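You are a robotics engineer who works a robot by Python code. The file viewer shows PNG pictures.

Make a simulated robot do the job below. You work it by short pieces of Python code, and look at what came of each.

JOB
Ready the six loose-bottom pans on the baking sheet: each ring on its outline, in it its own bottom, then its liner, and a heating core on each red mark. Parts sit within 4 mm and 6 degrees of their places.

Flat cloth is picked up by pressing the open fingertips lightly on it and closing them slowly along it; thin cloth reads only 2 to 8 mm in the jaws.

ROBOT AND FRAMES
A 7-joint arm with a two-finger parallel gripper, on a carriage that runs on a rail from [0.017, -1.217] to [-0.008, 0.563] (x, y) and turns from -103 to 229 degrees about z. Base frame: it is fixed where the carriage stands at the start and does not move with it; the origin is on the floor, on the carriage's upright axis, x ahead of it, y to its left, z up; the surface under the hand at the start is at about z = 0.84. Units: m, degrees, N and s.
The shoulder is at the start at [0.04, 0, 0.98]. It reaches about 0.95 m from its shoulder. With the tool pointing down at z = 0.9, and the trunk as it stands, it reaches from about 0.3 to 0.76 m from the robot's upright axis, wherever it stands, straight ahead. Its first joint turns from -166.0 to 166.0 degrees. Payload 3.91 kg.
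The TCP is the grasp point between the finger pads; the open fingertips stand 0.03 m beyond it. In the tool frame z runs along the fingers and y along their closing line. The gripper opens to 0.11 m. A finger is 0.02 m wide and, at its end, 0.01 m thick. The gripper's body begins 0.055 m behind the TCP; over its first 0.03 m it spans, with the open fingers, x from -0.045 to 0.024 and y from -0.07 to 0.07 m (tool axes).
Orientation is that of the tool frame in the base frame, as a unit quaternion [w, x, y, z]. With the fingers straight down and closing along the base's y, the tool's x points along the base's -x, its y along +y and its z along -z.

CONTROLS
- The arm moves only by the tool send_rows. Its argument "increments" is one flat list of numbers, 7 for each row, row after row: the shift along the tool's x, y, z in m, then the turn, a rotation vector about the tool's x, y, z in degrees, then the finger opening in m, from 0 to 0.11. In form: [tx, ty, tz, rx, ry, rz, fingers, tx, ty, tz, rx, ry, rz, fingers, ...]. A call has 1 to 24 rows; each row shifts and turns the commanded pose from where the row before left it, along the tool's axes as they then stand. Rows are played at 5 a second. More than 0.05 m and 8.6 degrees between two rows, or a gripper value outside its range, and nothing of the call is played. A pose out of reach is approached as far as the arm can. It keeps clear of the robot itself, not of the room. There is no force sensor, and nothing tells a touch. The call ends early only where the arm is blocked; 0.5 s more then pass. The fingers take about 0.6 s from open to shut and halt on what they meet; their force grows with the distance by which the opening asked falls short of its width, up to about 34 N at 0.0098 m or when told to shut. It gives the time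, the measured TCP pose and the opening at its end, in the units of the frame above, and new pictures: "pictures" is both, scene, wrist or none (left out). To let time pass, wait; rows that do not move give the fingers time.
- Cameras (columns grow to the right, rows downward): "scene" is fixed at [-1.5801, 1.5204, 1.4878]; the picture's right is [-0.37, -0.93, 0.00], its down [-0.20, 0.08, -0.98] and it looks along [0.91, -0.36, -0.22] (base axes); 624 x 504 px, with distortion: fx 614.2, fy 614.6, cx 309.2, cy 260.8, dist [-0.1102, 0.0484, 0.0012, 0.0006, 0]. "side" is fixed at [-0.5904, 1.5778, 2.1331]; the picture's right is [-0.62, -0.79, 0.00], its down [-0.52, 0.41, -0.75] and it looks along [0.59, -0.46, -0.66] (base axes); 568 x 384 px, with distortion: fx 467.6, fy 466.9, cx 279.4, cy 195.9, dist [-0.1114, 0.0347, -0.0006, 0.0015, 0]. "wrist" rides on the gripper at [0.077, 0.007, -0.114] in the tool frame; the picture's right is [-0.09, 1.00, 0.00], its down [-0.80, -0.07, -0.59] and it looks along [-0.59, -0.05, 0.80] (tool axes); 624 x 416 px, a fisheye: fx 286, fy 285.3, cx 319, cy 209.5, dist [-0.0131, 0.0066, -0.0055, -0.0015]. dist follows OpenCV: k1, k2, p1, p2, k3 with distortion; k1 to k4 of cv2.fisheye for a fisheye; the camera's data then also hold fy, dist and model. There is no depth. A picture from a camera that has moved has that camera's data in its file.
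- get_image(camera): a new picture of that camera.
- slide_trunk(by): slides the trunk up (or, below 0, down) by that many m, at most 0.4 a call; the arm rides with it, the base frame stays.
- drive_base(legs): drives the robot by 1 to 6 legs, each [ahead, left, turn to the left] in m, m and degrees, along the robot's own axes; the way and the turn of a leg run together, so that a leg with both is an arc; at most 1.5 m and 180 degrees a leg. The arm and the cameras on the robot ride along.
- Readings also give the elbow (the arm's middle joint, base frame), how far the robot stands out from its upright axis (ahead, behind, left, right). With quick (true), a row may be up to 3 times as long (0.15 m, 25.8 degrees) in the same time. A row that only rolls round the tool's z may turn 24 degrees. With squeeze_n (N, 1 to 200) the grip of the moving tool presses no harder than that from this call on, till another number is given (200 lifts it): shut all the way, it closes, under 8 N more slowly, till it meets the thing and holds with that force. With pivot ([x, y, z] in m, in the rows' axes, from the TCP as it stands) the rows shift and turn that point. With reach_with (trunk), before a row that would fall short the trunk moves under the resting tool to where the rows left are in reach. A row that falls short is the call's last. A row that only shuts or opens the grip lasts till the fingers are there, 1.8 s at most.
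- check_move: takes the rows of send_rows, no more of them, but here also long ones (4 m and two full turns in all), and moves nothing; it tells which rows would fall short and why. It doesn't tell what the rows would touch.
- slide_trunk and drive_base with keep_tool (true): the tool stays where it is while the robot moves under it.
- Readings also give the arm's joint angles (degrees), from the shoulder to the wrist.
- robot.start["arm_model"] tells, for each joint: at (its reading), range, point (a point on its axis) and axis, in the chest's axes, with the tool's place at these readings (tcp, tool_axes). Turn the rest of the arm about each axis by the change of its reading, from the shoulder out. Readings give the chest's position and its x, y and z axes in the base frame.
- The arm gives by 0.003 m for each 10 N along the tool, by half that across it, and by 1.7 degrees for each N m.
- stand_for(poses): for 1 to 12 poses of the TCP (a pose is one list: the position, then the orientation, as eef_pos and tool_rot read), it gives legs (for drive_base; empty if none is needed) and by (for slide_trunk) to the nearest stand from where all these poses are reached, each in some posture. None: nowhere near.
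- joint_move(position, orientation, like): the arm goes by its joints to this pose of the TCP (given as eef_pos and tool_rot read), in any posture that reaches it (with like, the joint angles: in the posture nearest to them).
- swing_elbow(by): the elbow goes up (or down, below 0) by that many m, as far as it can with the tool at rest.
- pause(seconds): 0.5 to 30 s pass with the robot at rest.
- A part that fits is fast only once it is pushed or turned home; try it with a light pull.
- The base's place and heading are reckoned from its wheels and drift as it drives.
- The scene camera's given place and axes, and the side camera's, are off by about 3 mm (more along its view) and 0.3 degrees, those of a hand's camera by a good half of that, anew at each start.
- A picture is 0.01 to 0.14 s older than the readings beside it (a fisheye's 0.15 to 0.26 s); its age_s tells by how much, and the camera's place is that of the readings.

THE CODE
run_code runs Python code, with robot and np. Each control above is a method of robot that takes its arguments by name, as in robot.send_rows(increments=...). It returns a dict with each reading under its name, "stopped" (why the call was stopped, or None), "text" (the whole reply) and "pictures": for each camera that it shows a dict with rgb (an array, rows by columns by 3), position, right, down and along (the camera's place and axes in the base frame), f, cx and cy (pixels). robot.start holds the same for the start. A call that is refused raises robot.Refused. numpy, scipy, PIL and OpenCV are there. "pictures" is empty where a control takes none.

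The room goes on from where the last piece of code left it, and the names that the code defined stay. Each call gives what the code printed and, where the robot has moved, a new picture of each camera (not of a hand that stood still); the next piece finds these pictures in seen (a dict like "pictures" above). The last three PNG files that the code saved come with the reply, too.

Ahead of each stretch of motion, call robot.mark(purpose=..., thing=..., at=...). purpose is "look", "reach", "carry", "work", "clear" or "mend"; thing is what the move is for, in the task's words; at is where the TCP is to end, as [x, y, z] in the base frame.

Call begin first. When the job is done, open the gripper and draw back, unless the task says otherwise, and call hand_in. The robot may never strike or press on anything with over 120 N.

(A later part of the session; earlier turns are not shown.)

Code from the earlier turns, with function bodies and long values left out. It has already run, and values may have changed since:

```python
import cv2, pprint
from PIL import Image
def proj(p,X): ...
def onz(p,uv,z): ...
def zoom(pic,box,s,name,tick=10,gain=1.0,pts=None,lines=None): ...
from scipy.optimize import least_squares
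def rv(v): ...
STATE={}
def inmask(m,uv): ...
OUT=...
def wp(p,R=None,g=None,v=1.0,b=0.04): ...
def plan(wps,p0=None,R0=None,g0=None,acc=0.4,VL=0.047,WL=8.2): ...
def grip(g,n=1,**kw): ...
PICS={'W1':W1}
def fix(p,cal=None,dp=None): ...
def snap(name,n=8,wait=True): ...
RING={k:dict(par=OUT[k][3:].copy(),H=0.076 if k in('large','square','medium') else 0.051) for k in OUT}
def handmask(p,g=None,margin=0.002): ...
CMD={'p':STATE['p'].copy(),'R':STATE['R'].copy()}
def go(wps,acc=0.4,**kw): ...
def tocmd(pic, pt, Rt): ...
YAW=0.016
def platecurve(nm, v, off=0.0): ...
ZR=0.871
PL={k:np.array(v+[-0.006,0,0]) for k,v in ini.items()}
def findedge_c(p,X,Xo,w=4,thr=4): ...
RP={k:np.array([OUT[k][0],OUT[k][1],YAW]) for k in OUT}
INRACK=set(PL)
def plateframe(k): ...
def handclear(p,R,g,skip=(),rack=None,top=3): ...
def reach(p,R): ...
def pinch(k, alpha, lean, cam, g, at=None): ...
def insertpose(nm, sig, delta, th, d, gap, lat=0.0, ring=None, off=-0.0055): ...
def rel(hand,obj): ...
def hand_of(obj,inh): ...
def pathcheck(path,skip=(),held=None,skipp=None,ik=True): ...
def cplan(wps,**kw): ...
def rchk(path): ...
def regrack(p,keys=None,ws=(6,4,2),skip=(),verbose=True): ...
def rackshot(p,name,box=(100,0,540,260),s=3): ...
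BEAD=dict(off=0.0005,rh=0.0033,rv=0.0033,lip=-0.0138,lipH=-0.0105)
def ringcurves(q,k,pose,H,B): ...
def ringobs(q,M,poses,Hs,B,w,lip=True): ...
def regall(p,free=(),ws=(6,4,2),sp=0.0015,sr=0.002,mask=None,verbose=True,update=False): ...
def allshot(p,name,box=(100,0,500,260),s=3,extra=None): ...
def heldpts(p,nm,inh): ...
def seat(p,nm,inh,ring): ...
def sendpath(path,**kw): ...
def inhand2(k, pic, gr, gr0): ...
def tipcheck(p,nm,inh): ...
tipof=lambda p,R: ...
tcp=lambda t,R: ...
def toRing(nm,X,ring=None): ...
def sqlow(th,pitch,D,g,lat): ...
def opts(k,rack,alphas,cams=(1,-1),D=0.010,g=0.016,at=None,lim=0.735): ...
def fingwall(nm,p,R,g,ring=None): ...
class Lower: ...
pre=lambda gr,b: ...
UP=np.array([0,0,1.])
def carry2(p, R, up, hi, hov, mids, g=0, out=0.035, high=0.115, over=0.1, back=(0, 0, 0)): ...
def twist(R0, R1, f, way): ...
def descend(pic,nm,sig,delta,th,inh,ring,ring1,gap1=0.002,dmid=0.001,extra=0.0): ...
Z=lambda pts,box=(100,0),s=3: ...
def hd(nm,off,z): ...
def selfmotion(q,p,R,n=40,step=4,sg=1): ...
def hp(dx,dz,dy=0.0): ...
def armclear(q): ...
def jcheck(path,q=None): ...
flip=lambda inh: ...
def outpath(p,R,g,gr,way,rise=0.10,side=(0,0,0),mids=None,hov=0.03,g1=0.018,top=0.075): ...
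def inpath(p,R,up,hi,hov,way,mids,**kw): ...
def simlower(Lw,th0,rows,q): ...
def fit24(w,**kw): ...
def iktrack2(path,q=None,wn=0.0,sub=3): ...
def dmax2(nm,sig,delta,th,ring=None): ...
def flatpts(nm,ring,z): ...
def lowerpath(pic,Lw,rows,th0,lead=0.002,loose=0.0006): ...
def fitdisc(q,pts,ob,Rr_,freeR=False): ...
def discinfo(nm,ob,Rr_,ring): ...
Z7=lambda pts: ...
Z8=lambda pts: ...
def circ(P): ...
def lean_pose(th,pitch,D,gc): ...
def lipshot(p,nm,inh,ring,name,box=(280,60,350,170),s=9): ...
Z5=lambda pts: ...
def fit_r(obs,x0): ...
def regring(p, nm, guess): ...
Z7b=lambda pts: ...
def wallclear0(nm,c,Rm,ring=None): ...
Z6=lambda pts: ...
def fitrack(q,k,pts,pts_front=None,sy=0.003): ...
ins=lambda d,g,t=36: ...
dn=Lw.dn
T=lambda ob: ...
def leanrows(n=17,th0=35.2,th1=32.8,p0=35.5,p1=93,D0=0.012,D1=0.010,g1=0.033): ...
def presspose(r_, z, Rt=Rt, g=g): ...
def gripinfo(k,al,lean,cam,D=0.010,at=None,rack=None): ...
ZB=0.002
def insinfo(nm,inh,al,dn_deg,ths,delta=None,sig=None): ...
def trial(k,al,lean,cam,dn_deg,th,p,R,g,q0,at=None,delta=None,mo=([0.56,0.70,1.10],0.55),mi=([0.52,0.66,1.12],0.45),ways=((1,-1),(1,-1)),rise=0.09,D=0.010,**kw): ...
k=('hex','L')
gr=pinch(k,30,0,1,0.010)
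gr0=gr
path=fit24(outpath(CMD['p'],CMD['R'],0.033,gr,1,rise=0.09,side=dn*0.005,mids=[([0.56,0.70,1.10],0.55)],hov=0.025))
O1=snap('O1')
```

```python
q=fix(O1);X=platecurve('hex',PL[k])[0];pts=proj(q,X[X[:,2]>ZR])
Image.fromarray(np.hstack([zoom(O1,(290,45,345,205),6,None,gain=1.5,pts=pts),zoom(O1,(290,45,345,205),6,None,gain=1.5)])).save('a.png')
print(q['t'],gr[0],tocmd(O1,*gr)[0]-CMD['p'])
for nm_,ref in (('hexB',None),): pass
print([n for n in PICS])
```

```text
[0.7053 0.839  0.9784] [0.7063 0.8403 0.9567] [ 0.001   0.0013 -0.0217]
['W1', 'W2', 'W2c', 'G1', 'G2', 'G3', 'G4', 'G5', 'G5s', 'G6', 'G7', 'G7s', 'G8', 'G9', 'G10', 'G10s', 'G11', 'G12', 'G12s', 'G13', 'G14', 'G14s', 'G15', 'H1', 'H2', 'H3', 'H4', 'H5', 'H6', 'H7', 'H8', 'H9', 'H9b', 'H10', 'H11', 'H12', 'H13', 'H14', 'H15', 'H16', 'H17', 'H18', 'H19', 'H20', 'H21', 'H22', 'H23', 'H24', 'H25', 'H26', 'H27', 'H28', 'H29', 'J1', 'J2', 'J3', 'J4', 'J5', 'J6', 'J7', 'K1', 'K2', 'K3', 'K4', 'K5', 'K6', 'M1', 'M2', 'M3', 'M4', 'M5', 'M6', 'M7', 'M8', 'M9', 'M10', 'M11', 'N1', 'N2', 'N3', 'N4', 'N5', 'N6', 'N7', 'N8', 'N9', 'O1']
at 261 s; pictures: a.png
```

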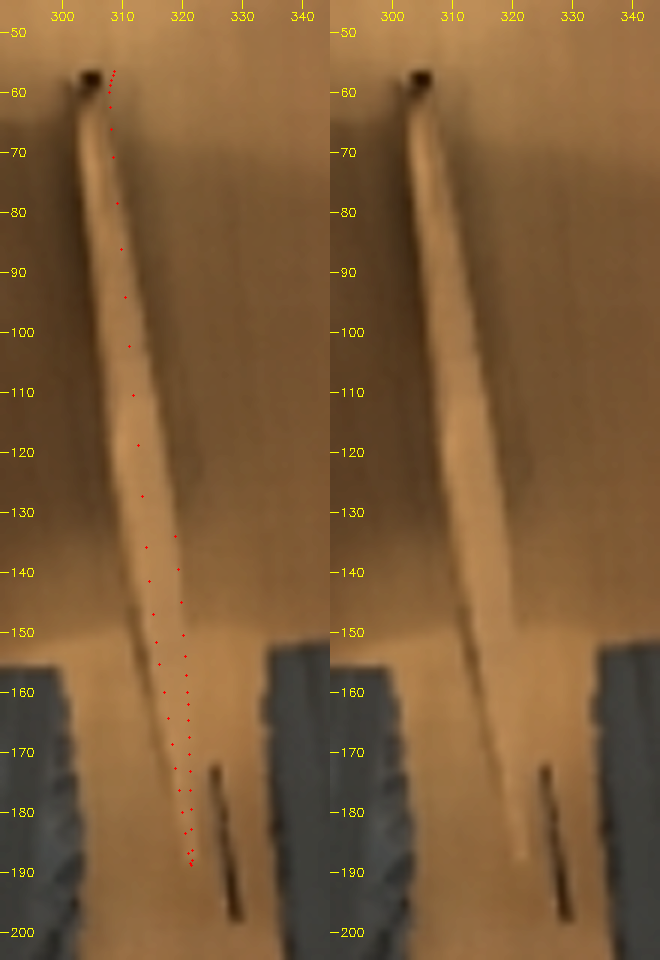

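```python
pc,Rc=tocmd(O1,*gr)
r=go([wp(pc+[0,0,0.001],Rc,0.018,v=0.4)]);grip(0.0)
O2=snap('O2',wait=False);regrack(O2);q=fix(O2);X=platecurve('hex',PL[k])[0];pts=proj(q,X[X[:,2]>ZR])
inh=inhand2(k,O2,gr,gr0);print(inh[0],tipcheck(O2,'hex',inh))
rackshot(O2,'a.png')
```

```text
rows 2 t 262.0 p [0.7083 0.8422 0.9612] err mm [0.9 1.1 0.3] deg [-0.2  -0.19 -0.31] open 0.0174 q [-32.9, 73.8, -50.7, 50.9, 80.9, 78.3, -103.9]
grip 0.0 -> 0.0005 t 262.7 p [0.7099 0.84   0.9619] None
regrack [-1.18  0.47  1.99 -0.02  0.05 -0.1 ] 18 med 0.28
grip offset mm [0. 1. 7.] spin 0.28
[ 0.0041 -0.      0.0798] [311.6989  62.86  ]
at 263 s; pictures: scene, wrist, side, a.png
```

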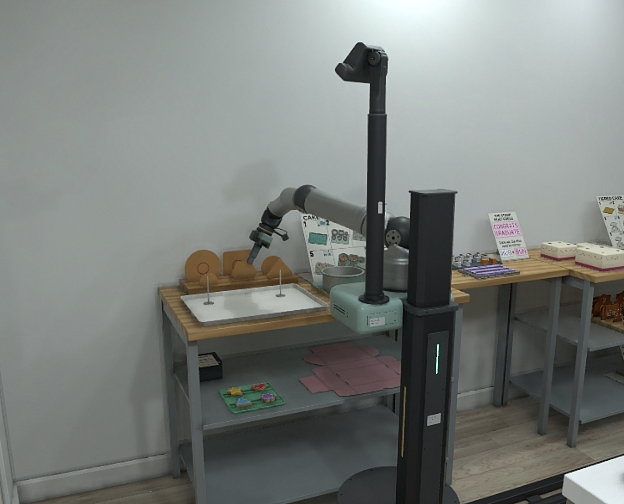

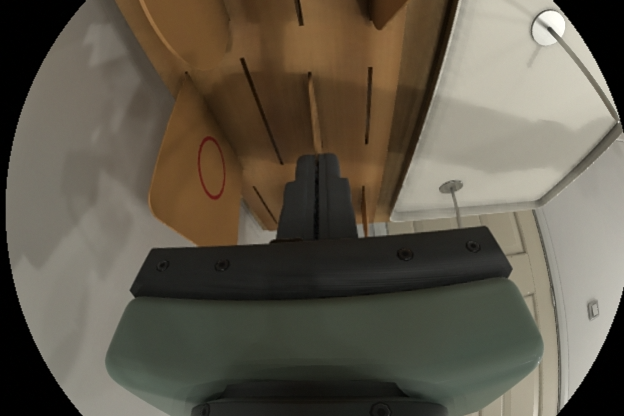

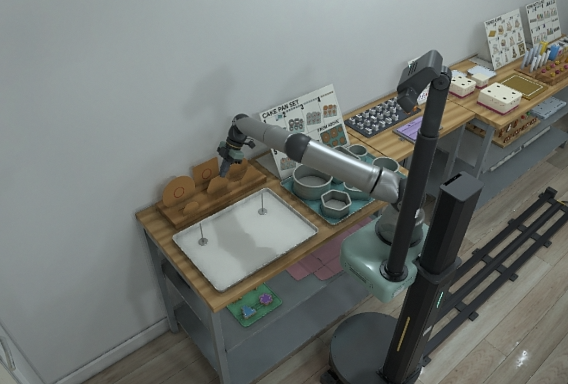

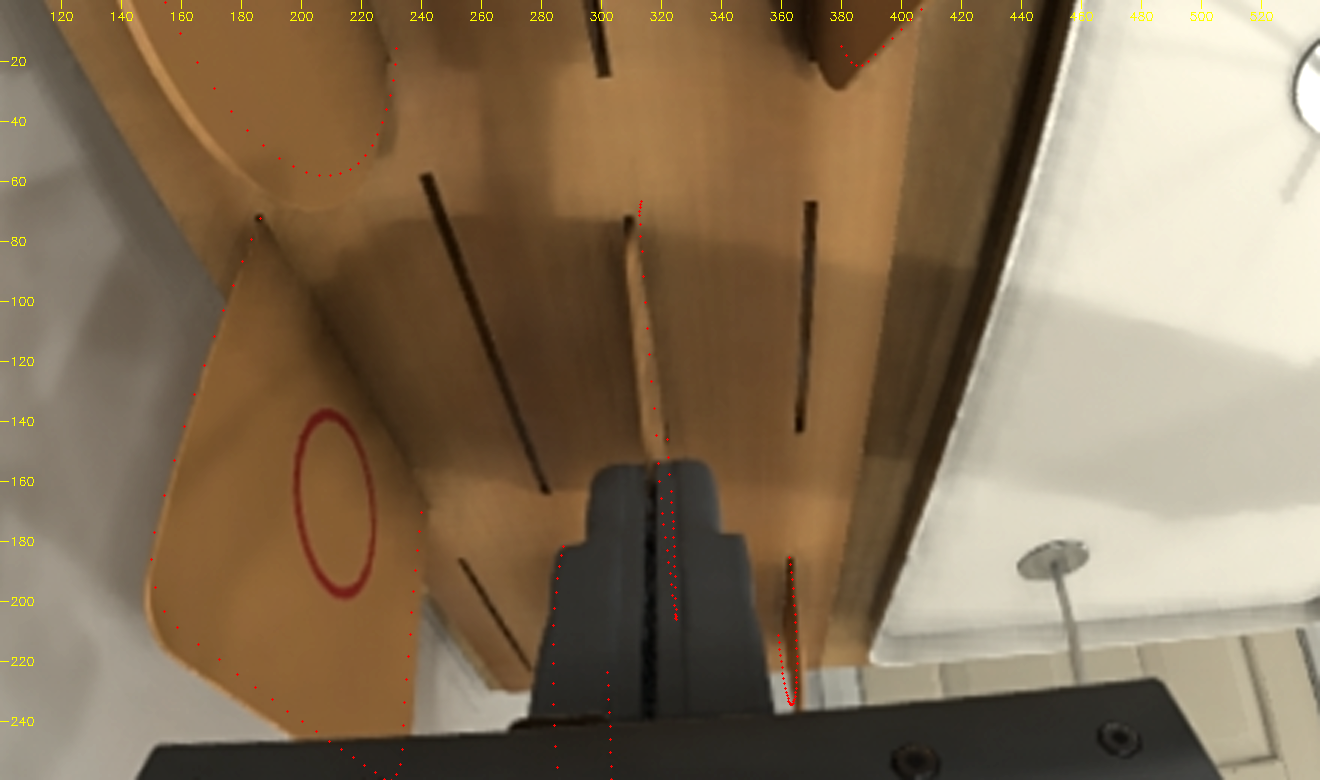

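```python
def regrack2(p,dp0,keys=None,ws=(5,3,2),skip=(),verbose=True,sp=0.002):
    keys=sorted([k for k in (INRACK if keys is None else keys)],key=lambda k:abs(PL[k][0]-fix(p)['position'][0]));M=handmask(p);dp=np.array(dp0,float);SG=np.array([sp]*3+[0.003]*3);dp0=dp.copy()
    C={k:platecurve(k[0],PL[k])[0] for k in keys}
    for w in ws:
        q=fix(p,None,dp);m=M.copy();obs=[]
        for k in keys:
            X=C[k];v=X.mean(0)-q['position']
            if abs(v[0])/np.linalg.norm(v)>0.12 and k not in skip:
                e,nn,ok,b=findedge_c(q,X,platecurve(k[0],PL[k],0.001)[0],w);ok&=inmask(m,e)&(X[:,2]>ZR+0.004)
                if ok.sum()>4: obs.append((k,e,nn,ok))
            mm=np.zeros(m.shape,np.uint8);Xc=X.copy();Xc[:,2]=np.maximum(Xc[:,2],ZR);cv2.fillPoly(mm,[np.round(proj(q,Xc)).astype(np.int32)],1);m&=cv2.dilate(mm,np.ones((5,5),np.uint8))==0
        def res(d):
            q=fix(p,None,d);r=np.concatenate([((proj(q,C[k])-e)*nn).sum(1)[ok] for k,e,nn,ok in obs])/0.8
            return np.r_[np.sign(r)*np.sqrt(np.log1p(r*r))*0.7,(d-dp0)/SG]
        s=least_squares(res,dp,x_scale=SG);dp=s.x
    p['dp']=dp
    if verbose: print('regrack',np.round(np.r_[dp[:3]*1e3,np.degrees(dp[3:])],2),[(k[0],int(ok.sum())) for k,e,nn,ok in obs],'med',np.median(abs(s.fun)).round(2))
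# static rack features (slot ends) in O1 and O2
f1=Z([(428,134),(541,444),(785,155),(782,380),(597,41),(615,174),(272,177),(225,83),(460,513)],(100,0),3)
f2=Z([(426,174),(547,493),(811,202),(799,432),(606,77),(628,218),(259,217),(0,0),(460,558)],(100,0),3)
q1=fix(O1);Xs=np.array([onz(q1,uv,0.871) for uv in f1]).reshape(-1,3);print(Xs.round(4))
use=[0,1,2,3,4,5,6,8]
s=least_squares(lambda d:np.r_[((proj(fix(O2,None,d),Xs[use])-np.array(f2)[use])/0.4).ravel(),(d-O1['dp'])/np.array([0.003]*3+[0.002]*3)],O1['dp'].copy(),x_scale=[0.002]*6);print(np.round(np.r_[s.x[:3]*1e3,np.degrees(s.x[3:])],2),s.fun.round(1))
O2['dp']=s.x;inh=inhand2(k,O2,gr,gr0);print(inh[0],tipcheck(O2,'hex',inh));rackshot(O2,'a.png')
```

```text
[[0.748  0.8164 0.871 ]
 [0.7432 0.9389 0.871 ]
 [0.6694 0.8326 0.871 ]
 [0.6661 0.9163 0.871 ]
 [0.7087 0.7988 0.871 ]
 [0.7085 0.8351 0.871 ]
 [0.7871 0.8186 0.871 ]
 [0.7879 0.7901 0.871 ]
 [0.7804 0.9756 0.871 ]]
[-1.68  0.29 -2.94 -0.02 -0.06 -0.24] [-0.5  0.4 -1.8 -0.6 -0.6 -0.7 -0.5 -0.8  3.3 -0.5 -0.7  0.9 -0.5  0.9  0.2  0.2  0.2 -0.2  0.  -0.5 -0.8 -1.4]
grip offset mm [0.  0.8 2.1] spin 0.28
[0.0015 0.     0.0756] [311.9503  66.966 ]
at 263 s; pictures: a.png
```

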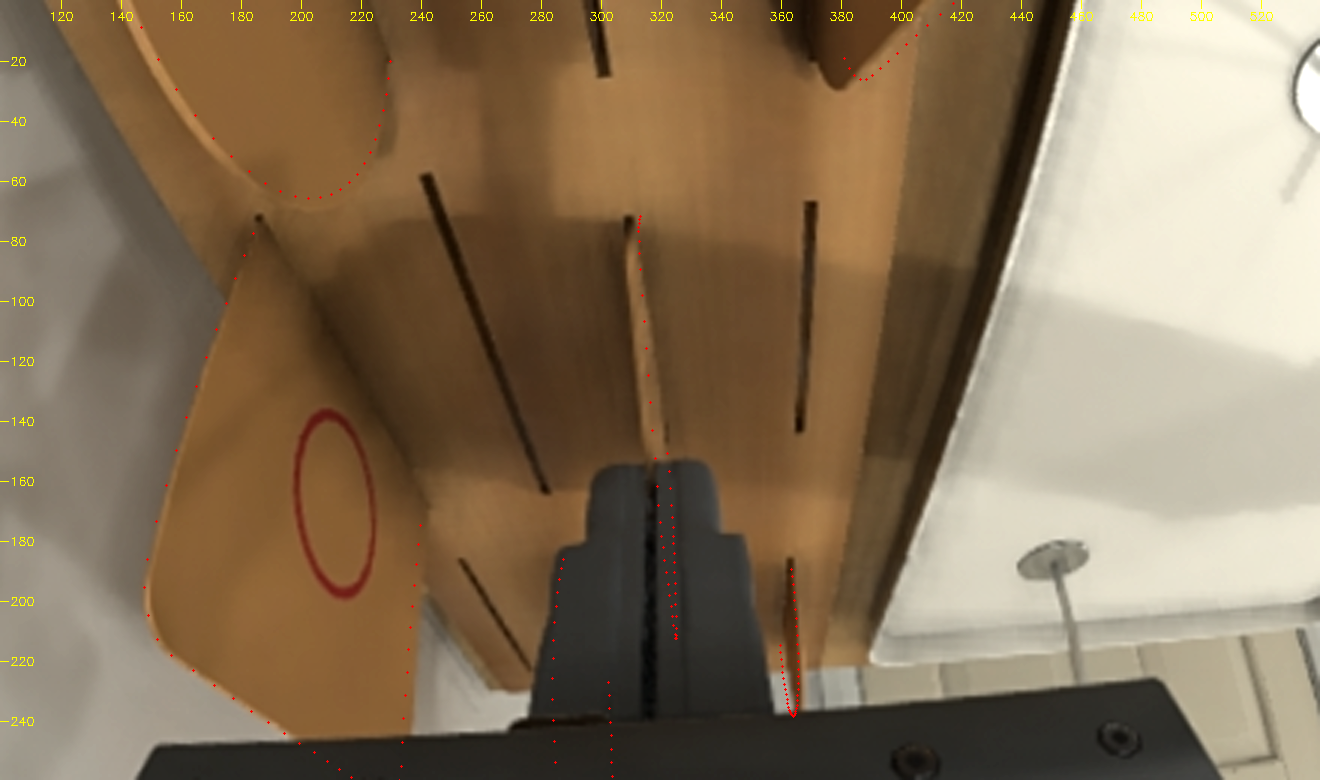

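```python
nm='hex';delta=-30;sig=120;th=38;INRACK.discard(k)
inh=(np.array([0.0005,0,0.0745]),inh[1])
hi=hand_of(insertpose(nm,sig,delta,th,0.002,ZB),inh);hov=RING[nm]['H']+0.004
path=fit24(inpath(CMD['p'],CMD['R'],UP,hi,hov,-1,[([0.52,0.66,1.12],0.45)],high=0.11,over=0.12))
pathcheck(path,held=(nm,inh));jcheck(path,STATE['q']);print(rchk(path))
robot.mark(purpose='carry',thing='hex liner',at=list(hi[0]))
r=sendpath(path)
O3=snap('O3');o=regall(O3,free=[nm]);print('tip',tipcheck(O3,nm,inh),'open',STATE['open']);seat(O3,nm,inh,o[nm])
allshot(O3,'a.png',extra=heldpts(O3,nm,inh),box=(150,0,500,260))
pts=proj(fix(O3),heldpts(O3,nm,inh));Image.fromarray(np.hstack([zoom(O3,(295,50,335,165),8,None,gain=1.5,pts=pts),zoom(O3,(295,50,335,165),8,None,gain=1.5)])).save('b.png')
```

```text
rows 18 max reach 0.706 min 0.398 hand [('card', 50.6, 0, 'body'), (('square', 'L'), 58.4, 0, 'body'), ('ring hex', 59.3, 17, 'finger'), ('ring large', 71.0, 17, 'finger')] plate [('rack', -9.4, 0), ('ring hex', 11.6, 17), ('table', 23.6, 0), ('ring large', 24.9, 17)]
   q end [-13.  57. -60. 127.  68. 100. -97.] margins [120.  45.  78.  20.  84.  13.  69.] max step 12.0 err 0.0002 arm (65, 'card') elbow end [0.36 0.61 1.33]
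every row is in reach
rows 18 t 266.8 p [0.352  0.4944 0.9778] err mm [-0.5  0.1  0.5] deg [0.1  0.14 0.04] open 0.0005 q [-10.8, 52.6, -56.2, 126.9, 65.9, 95.8, -94.5]
cam [ 0.14 -2.95 -1.44 -0.14 -0.01  0.05] outline pts 55 med 0.42
   [('hex', -1.0, -2.9, -0.0), ('heart', 0.2, -0.3, -1.3)]
tip [312.1914  68.4216] open 0.0005
tilt 38.3 d 0.1 lat -0.3 gap 55.0 wall,low (None, 13.2)
at 267 s; pictures: scene, wrist, side, a.png, b.png
```

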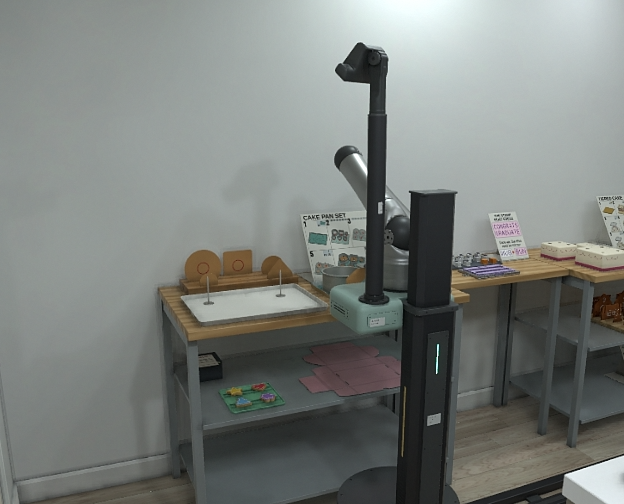

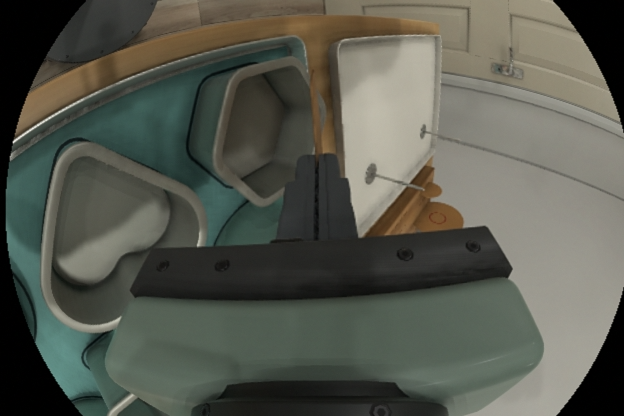

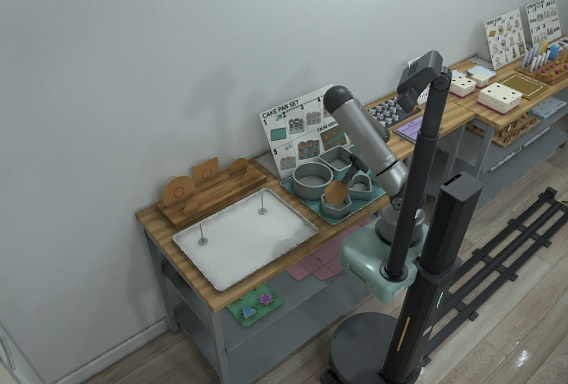

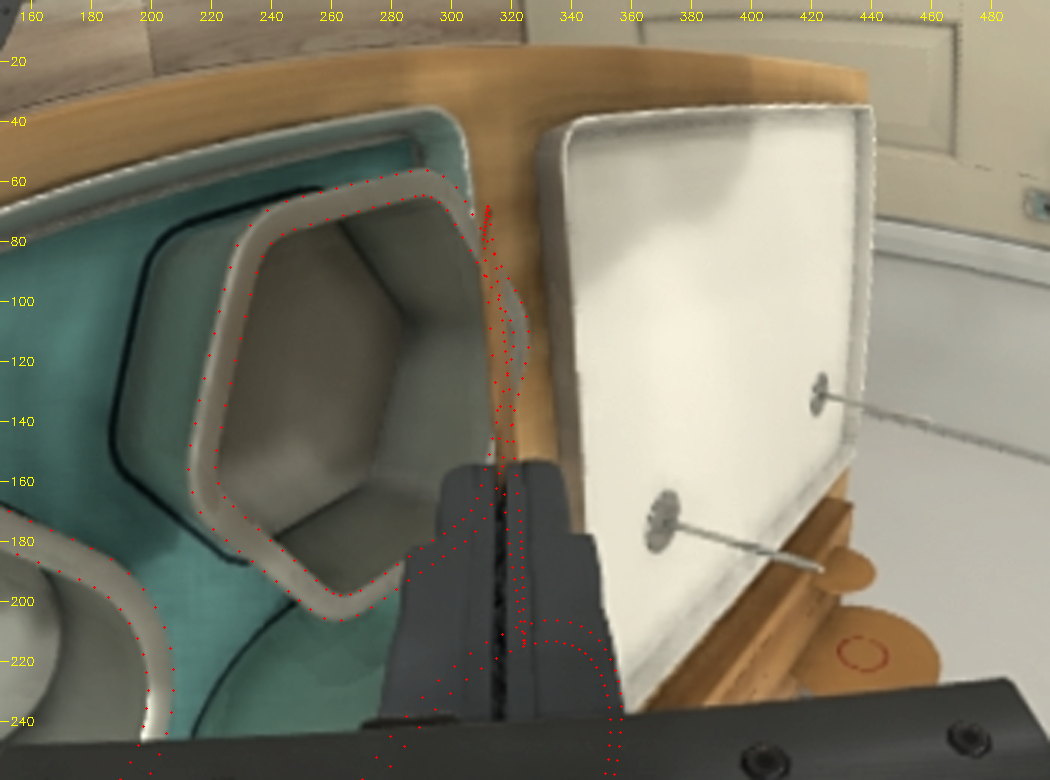

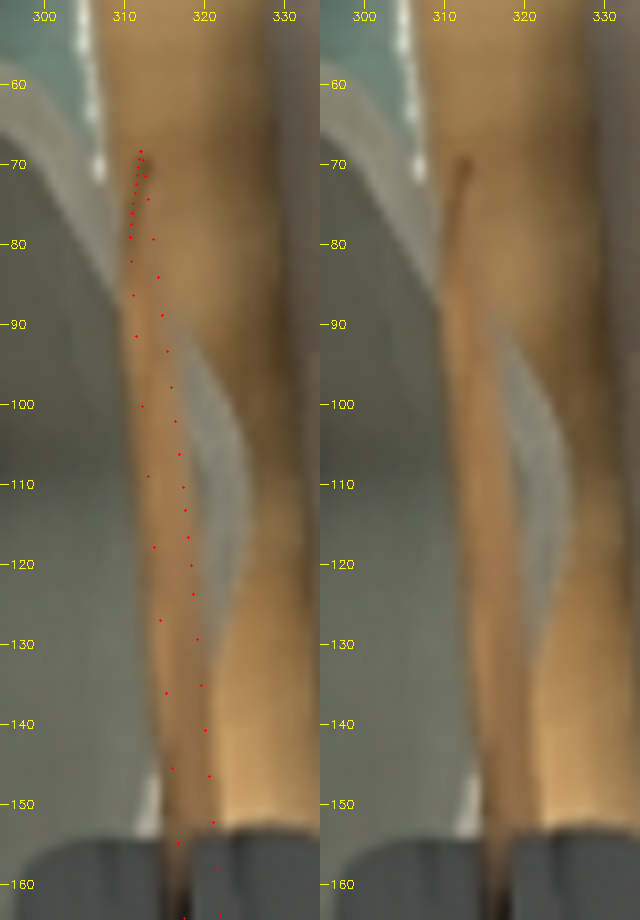

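```python
POFF=-0.0073;inh=(np.array([0.0010,0,0.0745]),inh[1]);print(tipcheck(O3,nm,inh))
ring=o[nm].copy();RP[nm]=ring.copy()
def descendL(pic,nm,sig,delta,th,inh,ring,push,gap=0.001,dmid=0.001,back=0.0,lat=0.0):
    H=RING[nm]['H'];L0=Lower(nm,sig,delta,inh,ring);T=lambda ob:tocmd(pic,*hand_of(ob,inh));dm=dmax2(nm,sig,delta,th,ring)
    ins=lambda d,g,l=0.0:insertpose(nm,sig,delta,th,d,g,lat=l,ring=ring,off=POFF);wide=L0.len/2*np.sin(np.radians(th));print('dmax %.1f'%(dm*1e3))
    w=[wp(*T(ins(dmid,H-0.003)),0.0,v=0.25,b=0.003),wp(*T(ins(dmid,max(H-wide-0.004,ZB+gap+0.012))),0.0,v=0.22,b=0.003),wp(*T(ins(dm-0.002+min(push,0),ZB+gap+0.002)),0.0,v=0.25,b=0.002),wp(*T(ins(dm+push,ZB+gap,lat)),0.0,v=0.06)]
    return w
path=cplan(descendL(O3,nm,sig,delta,th,inh,ring,0.003,lat=-0.0005));pathcheck(path);jcheck(path,STATE['q'])
robot.mark(purpose='carry',thing='hex liner',at=list(path[-1]['p']))
r=sendpath(path)
O4=snap('O4');o=regring(O4,nm,ring+[0,0.002,0]);seat(O4,nm,inh,o[nm])
allshot(O4,'a.png',extra=heldpts(O4,nm,inh),box=(150,0,450,260))
```

```text
[312.2482  69.0773]
dmax 7.8
rows 7 max reach 0.405 min 0.399 hand [('ring hex', 16.7, 5, 'finger'), ('ring heart', 22.3, 6, 'body'), ('ring square', 49.7, 6, 'body')]
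   q end [ -9.  59. -50. 126.  72.  93. -99.] margins [154.  59.  92.  20.  92.  19.  73.] max step 1.0 err 0.0000 arm (80, 'ring medium') elbow end [0.37 0.59 1.31]
rows 7 t 268.9 p [0.353  0.5037 0.9237] err mm [ 0.1 -1.1 -0.6] deg [ 0.06 -0.   -0.14] open 0.0005 q [-8.2, 59.1, -50.1, 126.1, 71.5, 93.2, -98.7]
[(np.int64(77), [0.2, 1.3]), (np.int64(32), [-4.5, -2.3]), (np.int64(26), [0.3, -5.0]), (np.int64(22), [0.4, -5.4]), (np.int64(22), [0.2, -5.1])]
cam [ 0.9  -2.67 -2.57 -0.02  0.02 -0.04] outline pts 46 med 0.5
   [('hex', 0.3, -4.6, 0.9), ('heart', -0.1, -0.0, -1.4)]
tilt 37.7 d 10.9 lat 1.4 gap 2.9 wall,low (-2.12, 2.9)
at 269 s; pictures: scene, wrist, side, a.png
```

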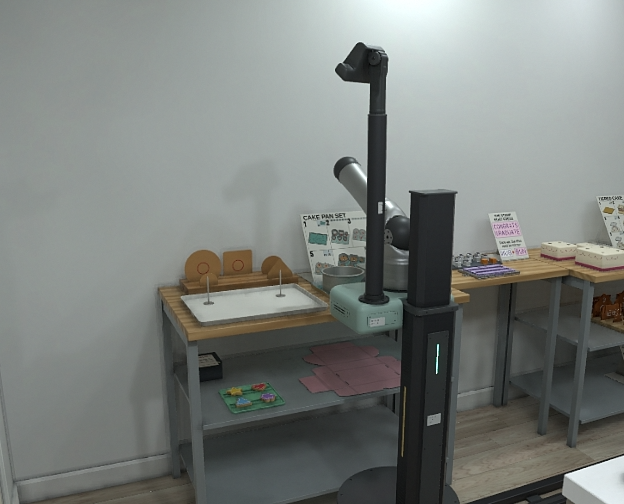

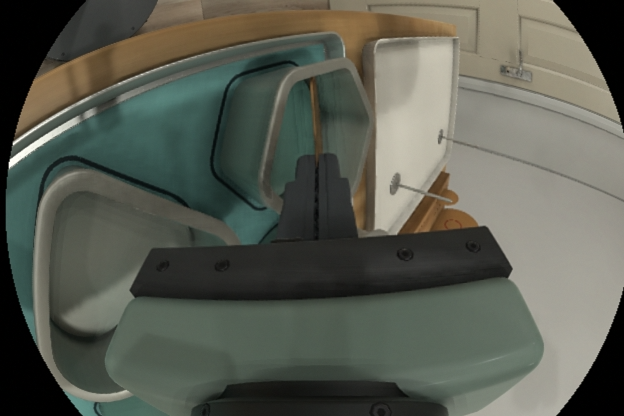

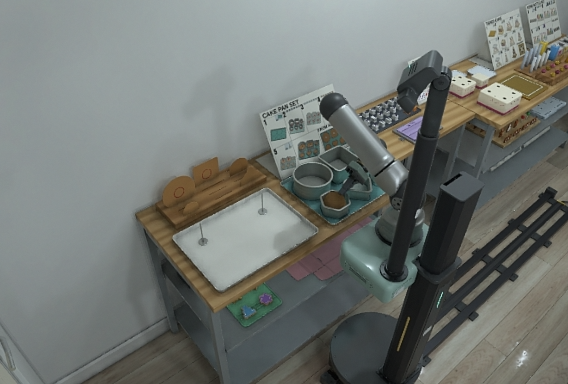

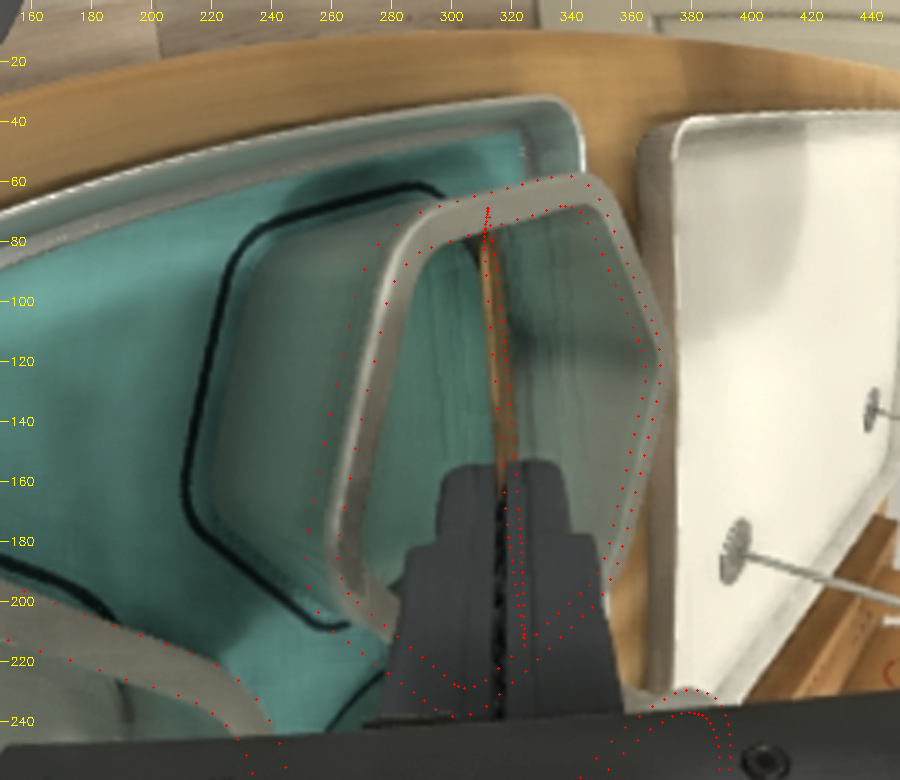

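```python
def regring(p,nm,guess,ds=0.004):
    res=[]
    for d in ((0,0),(ds,0),(-ds,0),(0,ds),(0,-ds)):
        RP[nm]=np.array(guess)+np.r_[d,0];o=regall(p,free=[nm],ws=(6,4,3,2),verbose=False);q=fix(p);obs,oo=ringobs(q,handmask(p),o,{k_:RING[k_]['H'] for k_ in OUT},BEAD,2)
        C=ringcurves(q,nm,o[nm],RING[nm]['H'],BEAD);sc=sum((abs(((proj(q,C[j])-e)*nn).sum(1)[ok])<0.8).sum() for k_,j,e,nn,ok in obs if k_==nm);res.append((int(sc),o,p['dp'].copy(),sum(int(ok.sum()) for C_,e,n,ok in oo)))
    res.sort(key=lambda a:-a[0]);print([(s_,((o_[nm][:2]-OUT[nm][:2])*1e3).round(1).tolist()) for s_,o_,d_,n_ in res]);s_,o,dp,n_=res[0];p['dp']=dp;p['rings']=o;RP[nm]=o[nm].copy()
    print('cam',np.round(np.r_[dp[:3]*1e3,np.degrees(dp[3:6])],2),'outline pts',n_,nm,((o[nm][:2]-OUT[nm][:2])*1e3).round(1),'yaw %.1f'%np.degrees(o[nm][2]-YAW));return o
o=regring(O4,nm,ring+[0,0.004,0]);seat(O4,nm,inh,o[nm])
allshot(O4,'a.png',extra=heldpts(O4,nm,inh),box=(150,0,450,260))
```

```text
[(78, [0.2, 1.3]), (78, [0.2, 1.3]), (78, [0.2, 1.3]), (33, [-4.1, -2.1]), (33, [0.0, -5.0])]
cam [ 1.31 -3.04 -2.34 -0.02  0.04  0.25] outline pts 61 hex [0.2 1.3] yaw -0.0
tilt 37.7 d 4.7 lat 1.2 gap 3.1 wall,low (1.68, 9.0)
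at 269 s; pictures: a.png
```

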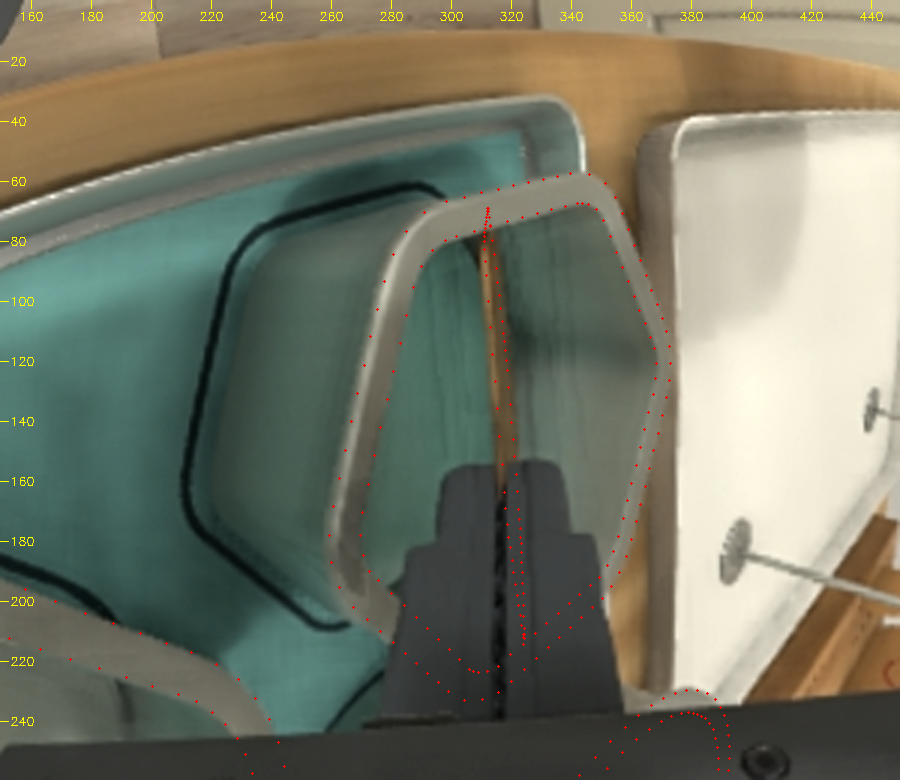

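```python
def leave(p,R,dnv,g,pitchup,back=0.022,rise=0.09,fwd=0.0,Rend=None):
    ax=np.cross([0,0,1],dnv);tp=tipof(p,R)
    def ps(a,b,z=0,f=0): Rr=rv(ax*np.radians(a))@R;return tcp(tp-R[:,2]*b+UP*z+dnv*f,Rr),Rr
    e=ps(pitchup,back,rise,fwd)
    return [wp(*ps(4,back),g,v=0.5,b=0.006),wp(*ps(10,back+0.004,0.03),g,b=0.02),wp(e[0],e[1] if Rend is None else Rend(e[1]),g)]
Lw=Lower(nm,sig,delta,inh,o[nm]);dn=Lw.dn
robot.mark(purpose='clear',thing='hex liner',at=list(CMD['p']+[0,0,0.09]))
w=leave(CMD['p'],CMD['R'],dn,0.008,32,rise=0.075,fwd=0.02)
path=cplan(w,g0=0.008);pathcheck(path);jcheck(path,STATE['q'])
grip(0.008);r=sendpath(path)
O5=snap('O5');o=regring(O5,nm,o[nm]);allshot(O5,'a.png',extra=flatpts(nm,o[nm],0.0048),box=(200,0,500,260))
```

```text
rows 6 max reach 0.403 min 0.350 hand [('ring hex', 12.4, 0, 'finger'), ('ring heart', 29.8, 0, 'finger'), ('ring square', 50.8, 0, 'body'), ('ring large', 67.1, 1, 'finger')]
   q end [-46.  43. -81. 136.  63.  73. -77.] margins [118.  61.  66.  11.  94.  23.  74.] max step 11.0 err 0.0001 arm (97, 'ring medium') elbow end [0.24 0.73 1.41]
grip 0.008 -> 0.0088 t 270.0 p [0.353  0.5038 0.9237] None
rows 6 t 271.7 p [0.3535 0.52   1.0223] err mm [ 0.8 -0.5 -0.1] deg [-0.15 -0.03 -0.03] open 0.0088 q [-46.1, 43.6, -81.4, 135.8, 62.9, 73.4, -77.6]
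[(108, [0.2, 1.5]), (108, [0.2, 1.5]), (108, [0.2, 1.5]), (108, [0.2, 1.5]), (108, [0.2, 1.5])]
cam [-0.1  -2.27 -0.11 -0.06  0.   -0.05] outline pts 119 hex [0.2 1.5] yaw 0.1
at 272 s; pictures: scene, wrist, side, a.png
```

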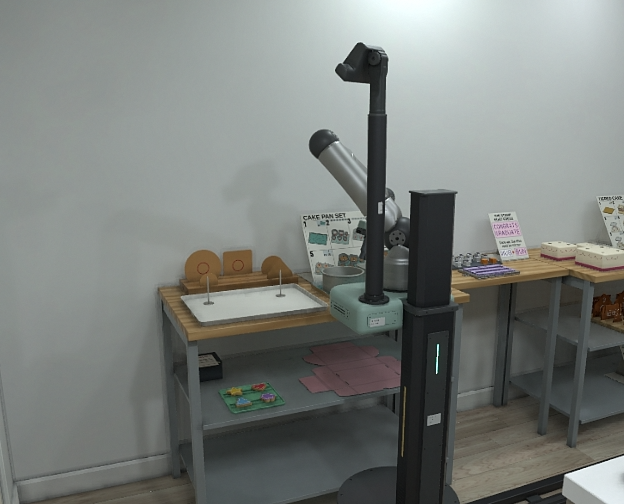

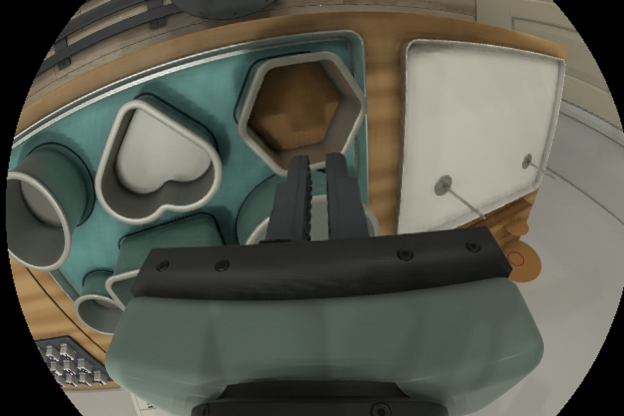

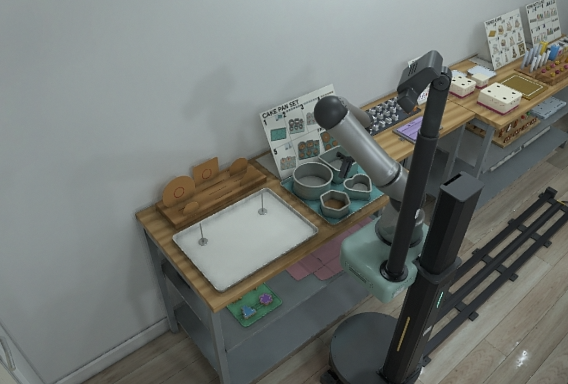

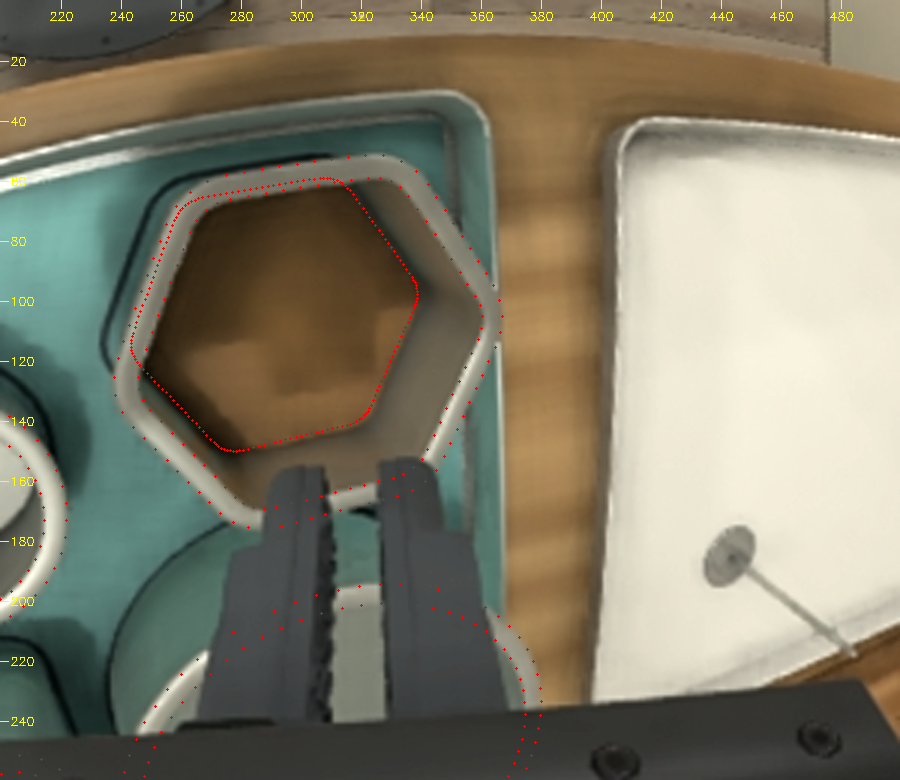

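```python
def flatshot(p,nm,name,z=0.0048,gain=1.8,ring=None):
    q=fix(p);ring=p['rings'][nm] if ring is None else ring;uv=proj(q,flatpts(nm,ring,z));lo=np.clip(uv.min(0)-14,0,None).astype(int);hi_=np.minimum(uv.max(0)+14,[624,416]).astype(int);box=(*lo,*hi_);s=max(2,int(640/max(hi_-lo)))
    Image.fromarray(np.hstack([zoom(p,box,s,None,gain=gain,pts=uv[::2]),zoom(p,box,s,None,gain=gain)])).save(name)
flatshot(O5,'hex','a.png')
gr,gr0,ih=gripinfo(('square','L'),30,12,1,at=[-0.0625,0.028])
for sg in (90,0): insinfo('square',ih,30,0,(38,42,46),delta=0,sig=sg)
gr,gr0,ih=gripinfo(('small','L'),40,0,1)
for dd in (45,30,15,0): insinfo('small',ih,40,dd,(44,48))
gr,gr0,ih=gripinfo(('large','L'),45,9,1)
for dd in (40,30,20): insinfo('large',ih,45,dd,(36,40))
```

```text
square 30 12 1 tcp [0.782 0.842 0.985] reach 0.733 [(19.3, 'wall', 'body'), (51.1, 'card', 'body')] inh [ 0.007  -0.      0.0881]
square dn 90 th 38 d 13.7 reach 0.522 fw 5.9 2.5 [(3.0, 'ring medium', 'body'), (34.6, 'ring small', 'body')] [(1.9, 'ring square', 'finger')]
square dn 90 th 42 d 16.2 reach 0.509 fw 15.7 12.2 [(12.0, 'ring medium', 'body'), (46.9, 'ring small', 'body')] [(11.6, 'ring square', 'finger')]
square dn 90 th 46 d 19.0 reach 0.496 fw 23.2 21.7 [(21.3, 'ring medium', 'body'), (59.2, 'ring small', 'body')] [(21.3, 'ring square', 'finger')]
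square dn 0 th 38 d 13.7 reach 0.319 fw 5.9 2.5 [(18.3, 'ring heart', 'body'), (25.2, 'ring large', 'body')] [(1.9, 'ring square', 'finger')]
square dn 0 th 42 d 16.2 reach 0.328 fw 15.7 12.2 [(30.7, 'ring heart', 'body'), (31.3, 'ring large', 'body')] [(11.6, 'ring square', 'finger')]
square dn 0 th 46 d 19.0 reach 0.339 fw 23.2 21.7 [(34.0, 'ring large', 'body'), (43.0, 'ring heart', 'body')] [(21.3, 'ring square', 'finger')]
small 40 0 1 tcp [0.663 0.996 0.924] reach 0.704 [(22.8, 'rack', 'finger'), (27.4, ('large', 'L'), 'body')] inh [ 0.     -0.      0.0573]
small dn 45 th 44 d 7.5 reach 0.590 fw 4.8 1.4 [(40.1, 'table', 'finger'), (41.5, 'sheet', 'finger')] [(1.7, 'ring small', 'finger')]
small dn 45 th 48 d 8.0 reach 0.587 fw 9.5 6.1 [(43.9, 'table', 'finger'), (44.1, 'ring medium', 'body')] [(6.0, 'ring small', 'finger')]
small dn 30 th 44 d 7.5 reach 0.544 fw 4.8 1.4 [(13.2, 'ring medium', 'body'), (40.1, 'table', 'finger')] [(1.7, 'ring small', 'finger')]
small dn 30 th 48 d 8.0 reach 0.544 fw 9.5 6.1 [(17.5, 'ring medium', 'body'), (43.9, 'table', 'finger')] [(6.0, 'ring small', 'finger')]
small dn 15 th 44 d 7.5 reach 0.499 fw 4.8 1.4 [(-1.3, 'ring medium', 'body'), (40.1, 'table', 'finger')] [(-1.3, 'ring medium', 'body')]
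small dn 15 th 48 d 8.0 reach 0.503 fw 9.5 6.1 [(2.0, 'ring medium', 'body'), (43.9, 'table', 'finger')] [(2.0, 'ring medium', 'body')]
small dn 0 th 44 d 7.5 reach 0.461 fw 4.8 1.4 [(-2.7, 'ring medium', 'body'), (40.1, 'table', 'finger')] [(-2.7, 'ring medium', 'body')]
small dn 0 th 48 d 8.0 reach 0.468 fw 9.5 6.1 [(2.9, 'ring medium', 'body'), (43.9, 'table', 'finger')] [(2.9, 'ring medium', 'body')]
large 45 9 1 tcp [0.742 0.969 0.985] reach 0.732 [(31.8, ('square', 'L'), 'finger'), (55.1, 'wall', 'body')] inh [-0.     -0.      0.0947]
large dn 40 th 36 d 9.3 reach 0.354 fw 14.7 11.9 [(27.3, 'ring square', 'body'), (39.1, 'ring heart', 'body')] [(10.8, 'ring large', 'finger')]
large dn 40 th 40 d 10.1 reach 0.354 fw 24.9 21.9 [(35.1, 'ring square', 'body'), (53.8, 'ring heart', 'body')] [(20.9, 'ring large', 'finger')]
large dn 30 th 36 d 9.3 reach 0.318 fw 14.7 11.9 [(39.1, 'ring heart', 'body'), (40.0, 'ring hex', 'body')] [(10.8, 'ring large', 'finger')]
large dn 30 th 40 d 10.1 reach 0.321 fw 24.9 21.9 [(50.0, 'ring square', 'body'), (53.8, 'ring heart', 'body')] [(20.9, 'ring large', 'finger')]
large dn 20 th 36 d 9.3 reach 0.287 fw 14.7 11.9 [(39.1, 'ring hex', 'body'), (39.1, 'ring heart', 'body')] [(10.8, 'ring large', 'finger')]
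large dn 20 th 40 d 10.2 reach 0.292 fw 24.9 21.9 [(51.8, 'ring hex', 'finger'), (53.8, 'ring heart', 'body')] [(20.9, 'ring large', 'finger')]
at 272 s; pictures: a.png
```

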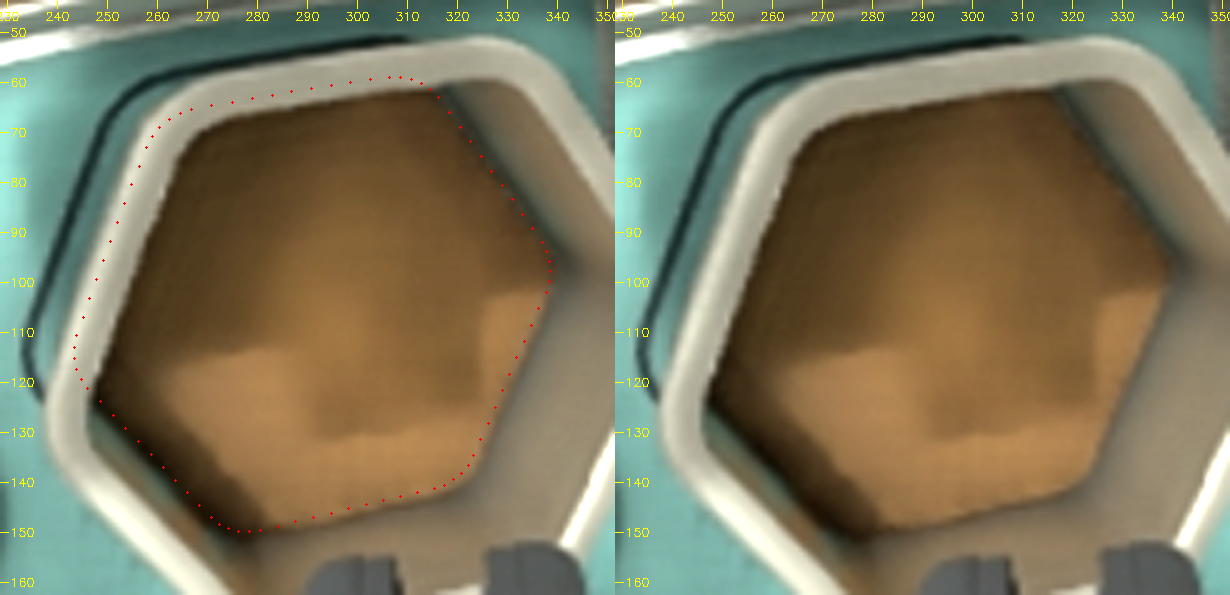

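```python
POFF=-0.0066
trial(('square','L'),30,12,1,90,42,CMD['p'],CMD['R'],0.008,STATE['q'],at=[-0.0625,0.028],delta=0,rise=0.04,mo=([0.58,0.72,1.11],0.55),mi=([0.60,0.66,1.14],0.45),high=0.14)
gr,gr0,ih=gripinfo(('square','L'),30,12,1,at=[-0.0625,0.028]);Lw=Lower('square',90,0,ih,RP['square'],t=0.0015,z0=ZB);print(Lw.D0,Lw.xA,np.degrees(Lw.al),Lw.sy)
Lw.show([(42,42,Lw.D0,0,1),(38.7,42,Lw.D0,0.014,1),(37,50,Lw.D0,0.014,0.85),(35,58,0.009,0.014,0.6),(32.5,66,0.008,0.014,0.4),(30,73,0.007,0.014,0.2),(30,75,0.002,0.014,0.1)])
```

```text
out way 1 82
rows 17 max reach 0.733 min 0.350 hand [('wall', 19.3, 16, 'body'), ('card', 46.4, 12, 'body'), (('medium', 'L'), 74.1, 16, 'finger'), ('ring large', 106.0, 0, 'finger')]
   q end [-25.  79. -52.  31.  82.  71. -93.] margins [104.  39.  59.  12.  82.  40.  78.] max step 17.0 err 0.0001 arm (47, 'wall') elbow end [0.38 0.7  1.19]
  in way 1 276
rows 40 max reach 0.783 min 0.395 hand [('wall', 3.7, 9, 'body'), ('ring medium', 11.6, 39, 'body'), ('ring small', 46.8, 39, 'body'), ('card', 51.1, 0, 'body')] plate [('rack', -6.6, 0), ('table', 5.3, 39), ('card', 27.1, 39), ('sheet', 29.1, 38)]
   q end [  89.   76.   63.   95. -164.  -51. -172.] margins [70. 40. 54. 10.  0.  0.  0.] max step 53.0 err 0.2659 arm (45, 'wall') elbow end [0.08 0.19 1.22]
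  in way -1 -84
rows 21 max reach 0.740 min 0.496 hand [('ring medium', 11.6, 20, 'body'), ('wall', 18.3, 2, 'body'), ('ring small', 46.8, 20, 'body'), ('card', 51.1, 0, 'body')] plate [('rack', -6.6, 0), ('table', 5.3, 20), ('card', 27.1, 20), ('sheet', 29.1, 19)]
   q end [ 11.  64. -51. 103.  93.  98. -90.] margins [125.  40.  83.  21.  71.  14.  79.] max step 22.0 err 0.0002 arm (47, 'wall') elbow end [0.37 0.47 1.28]
square 30 12 1 tcp [0.782 0.842 0.985] reach 0.733 [(19.3, 'wall', 'body'), (51.1, 'card', 'body')] inh [ 0.007  -0.      0.0881]
0.00889101386228465 0.0005285352491200285 -29.999999999999996 1.0
[42.  42.   8.9  0.   1. ] wall 15.6 upper finger over plate -0.8 reach 0.509 [(11.9, 'ring medium', 'body')]
[38.7 42.   8.9 14.   1. ] wall 8.0 upper finger over plate 11.8 reach 0.510 [(11.3, 'ring medium', 'body')]
[37.  50.   8.9 14.   0.8] wall 7.0 upper finger over plate 9.4 reach 0.508 [(21.4, 'ring medium', 'body')]
[35.  58.   9.  14.   0.6] wall 5.4 upper finger over plate 6.9 reach 0.516 [(35.5, 'ring medium', 'body')]
[32.5 66.   8.  14.   0.4] wall 4.7 upper finger over plate 4.7 reach 0.519 [(40.2, 'ring small', 'finger')]
[30.  73.   7.  14.   0.2] wall 4.6 upper finger over plate 3.3 reach 0.525 [(36.5, 'ring small', 'finger')]
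[30.  75.   2.  14.   0.1] wall 5.2 upper finger over plate 6.6 reach 0.532 [(36.5, 'ring small', 'finger')]
at 272 s; pictures: none, as the robot has not moved
```

```python
k=('square','L');atS=[-0.0625,0.028];gr=pinch(k,30,12,1,0.010,atS);gr0=pinch(k,30,0,1,0.010,atS)
p,R=CMD['p'].copy(),CMD['R'].copy()
w=[wp([0.56,0.70,1.10],twist(R,gr[1],0.55,1)[0],0.014,b=0.1),wp(gr[0]+[-0.025,-0.005,0.07],gr[1],0.018,b=0.04),wp(gr[0]+[-0.002,0,0.024],gr[1],0.018,v=0.6)]
path=fit24(w);pathcheck(path);jcheck(path,STATE['q']);print(rchk(path))
robot.mark(purpose='reach',thing='square liner',at=list(gr[0]))
r=sendpath(path)
P1=snap('P1');regrack2(P1,[-0.002,0.001,-0.002,0,0,0],ws=(6,4,2));rackshot(P1,'a.png')
```

```text
rows 15 max reach 0.732 min 0.350 hand [(('square', 'L'), 12.6, 14, 'finger'), ('wall', 21.3, 14, 'body'), ('card', 44.8, 12, 'body'), ('ring large', 88.0, 1, 'finger')]
   q end [-26.  77. -52.  32.  81.  72. -93.] margins [105.  41.  66.  13.  83.  42.  74.] max step 13.0 err 0.0001 arm (49, 'wall') elbow end [0.38 0.7  1.2 ]
every row is in reach
rows 15 t 275.5 p [0.7804 0.8441 1.0097] err mm [0.5 2.1 0.2] deg [-0.02  0.18  0.16] open 0.0178 q [-25.1, 76.8, -50.7, 30.8, 79.8, 72.2, -92.2]
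regrack [-1.73  1.24 -3.37  0.07 -0.04 -0.26] [('square', 27), ('small', 39)] med 0.46
at 276 s; pictures: scene, wrist, side, a.png
```

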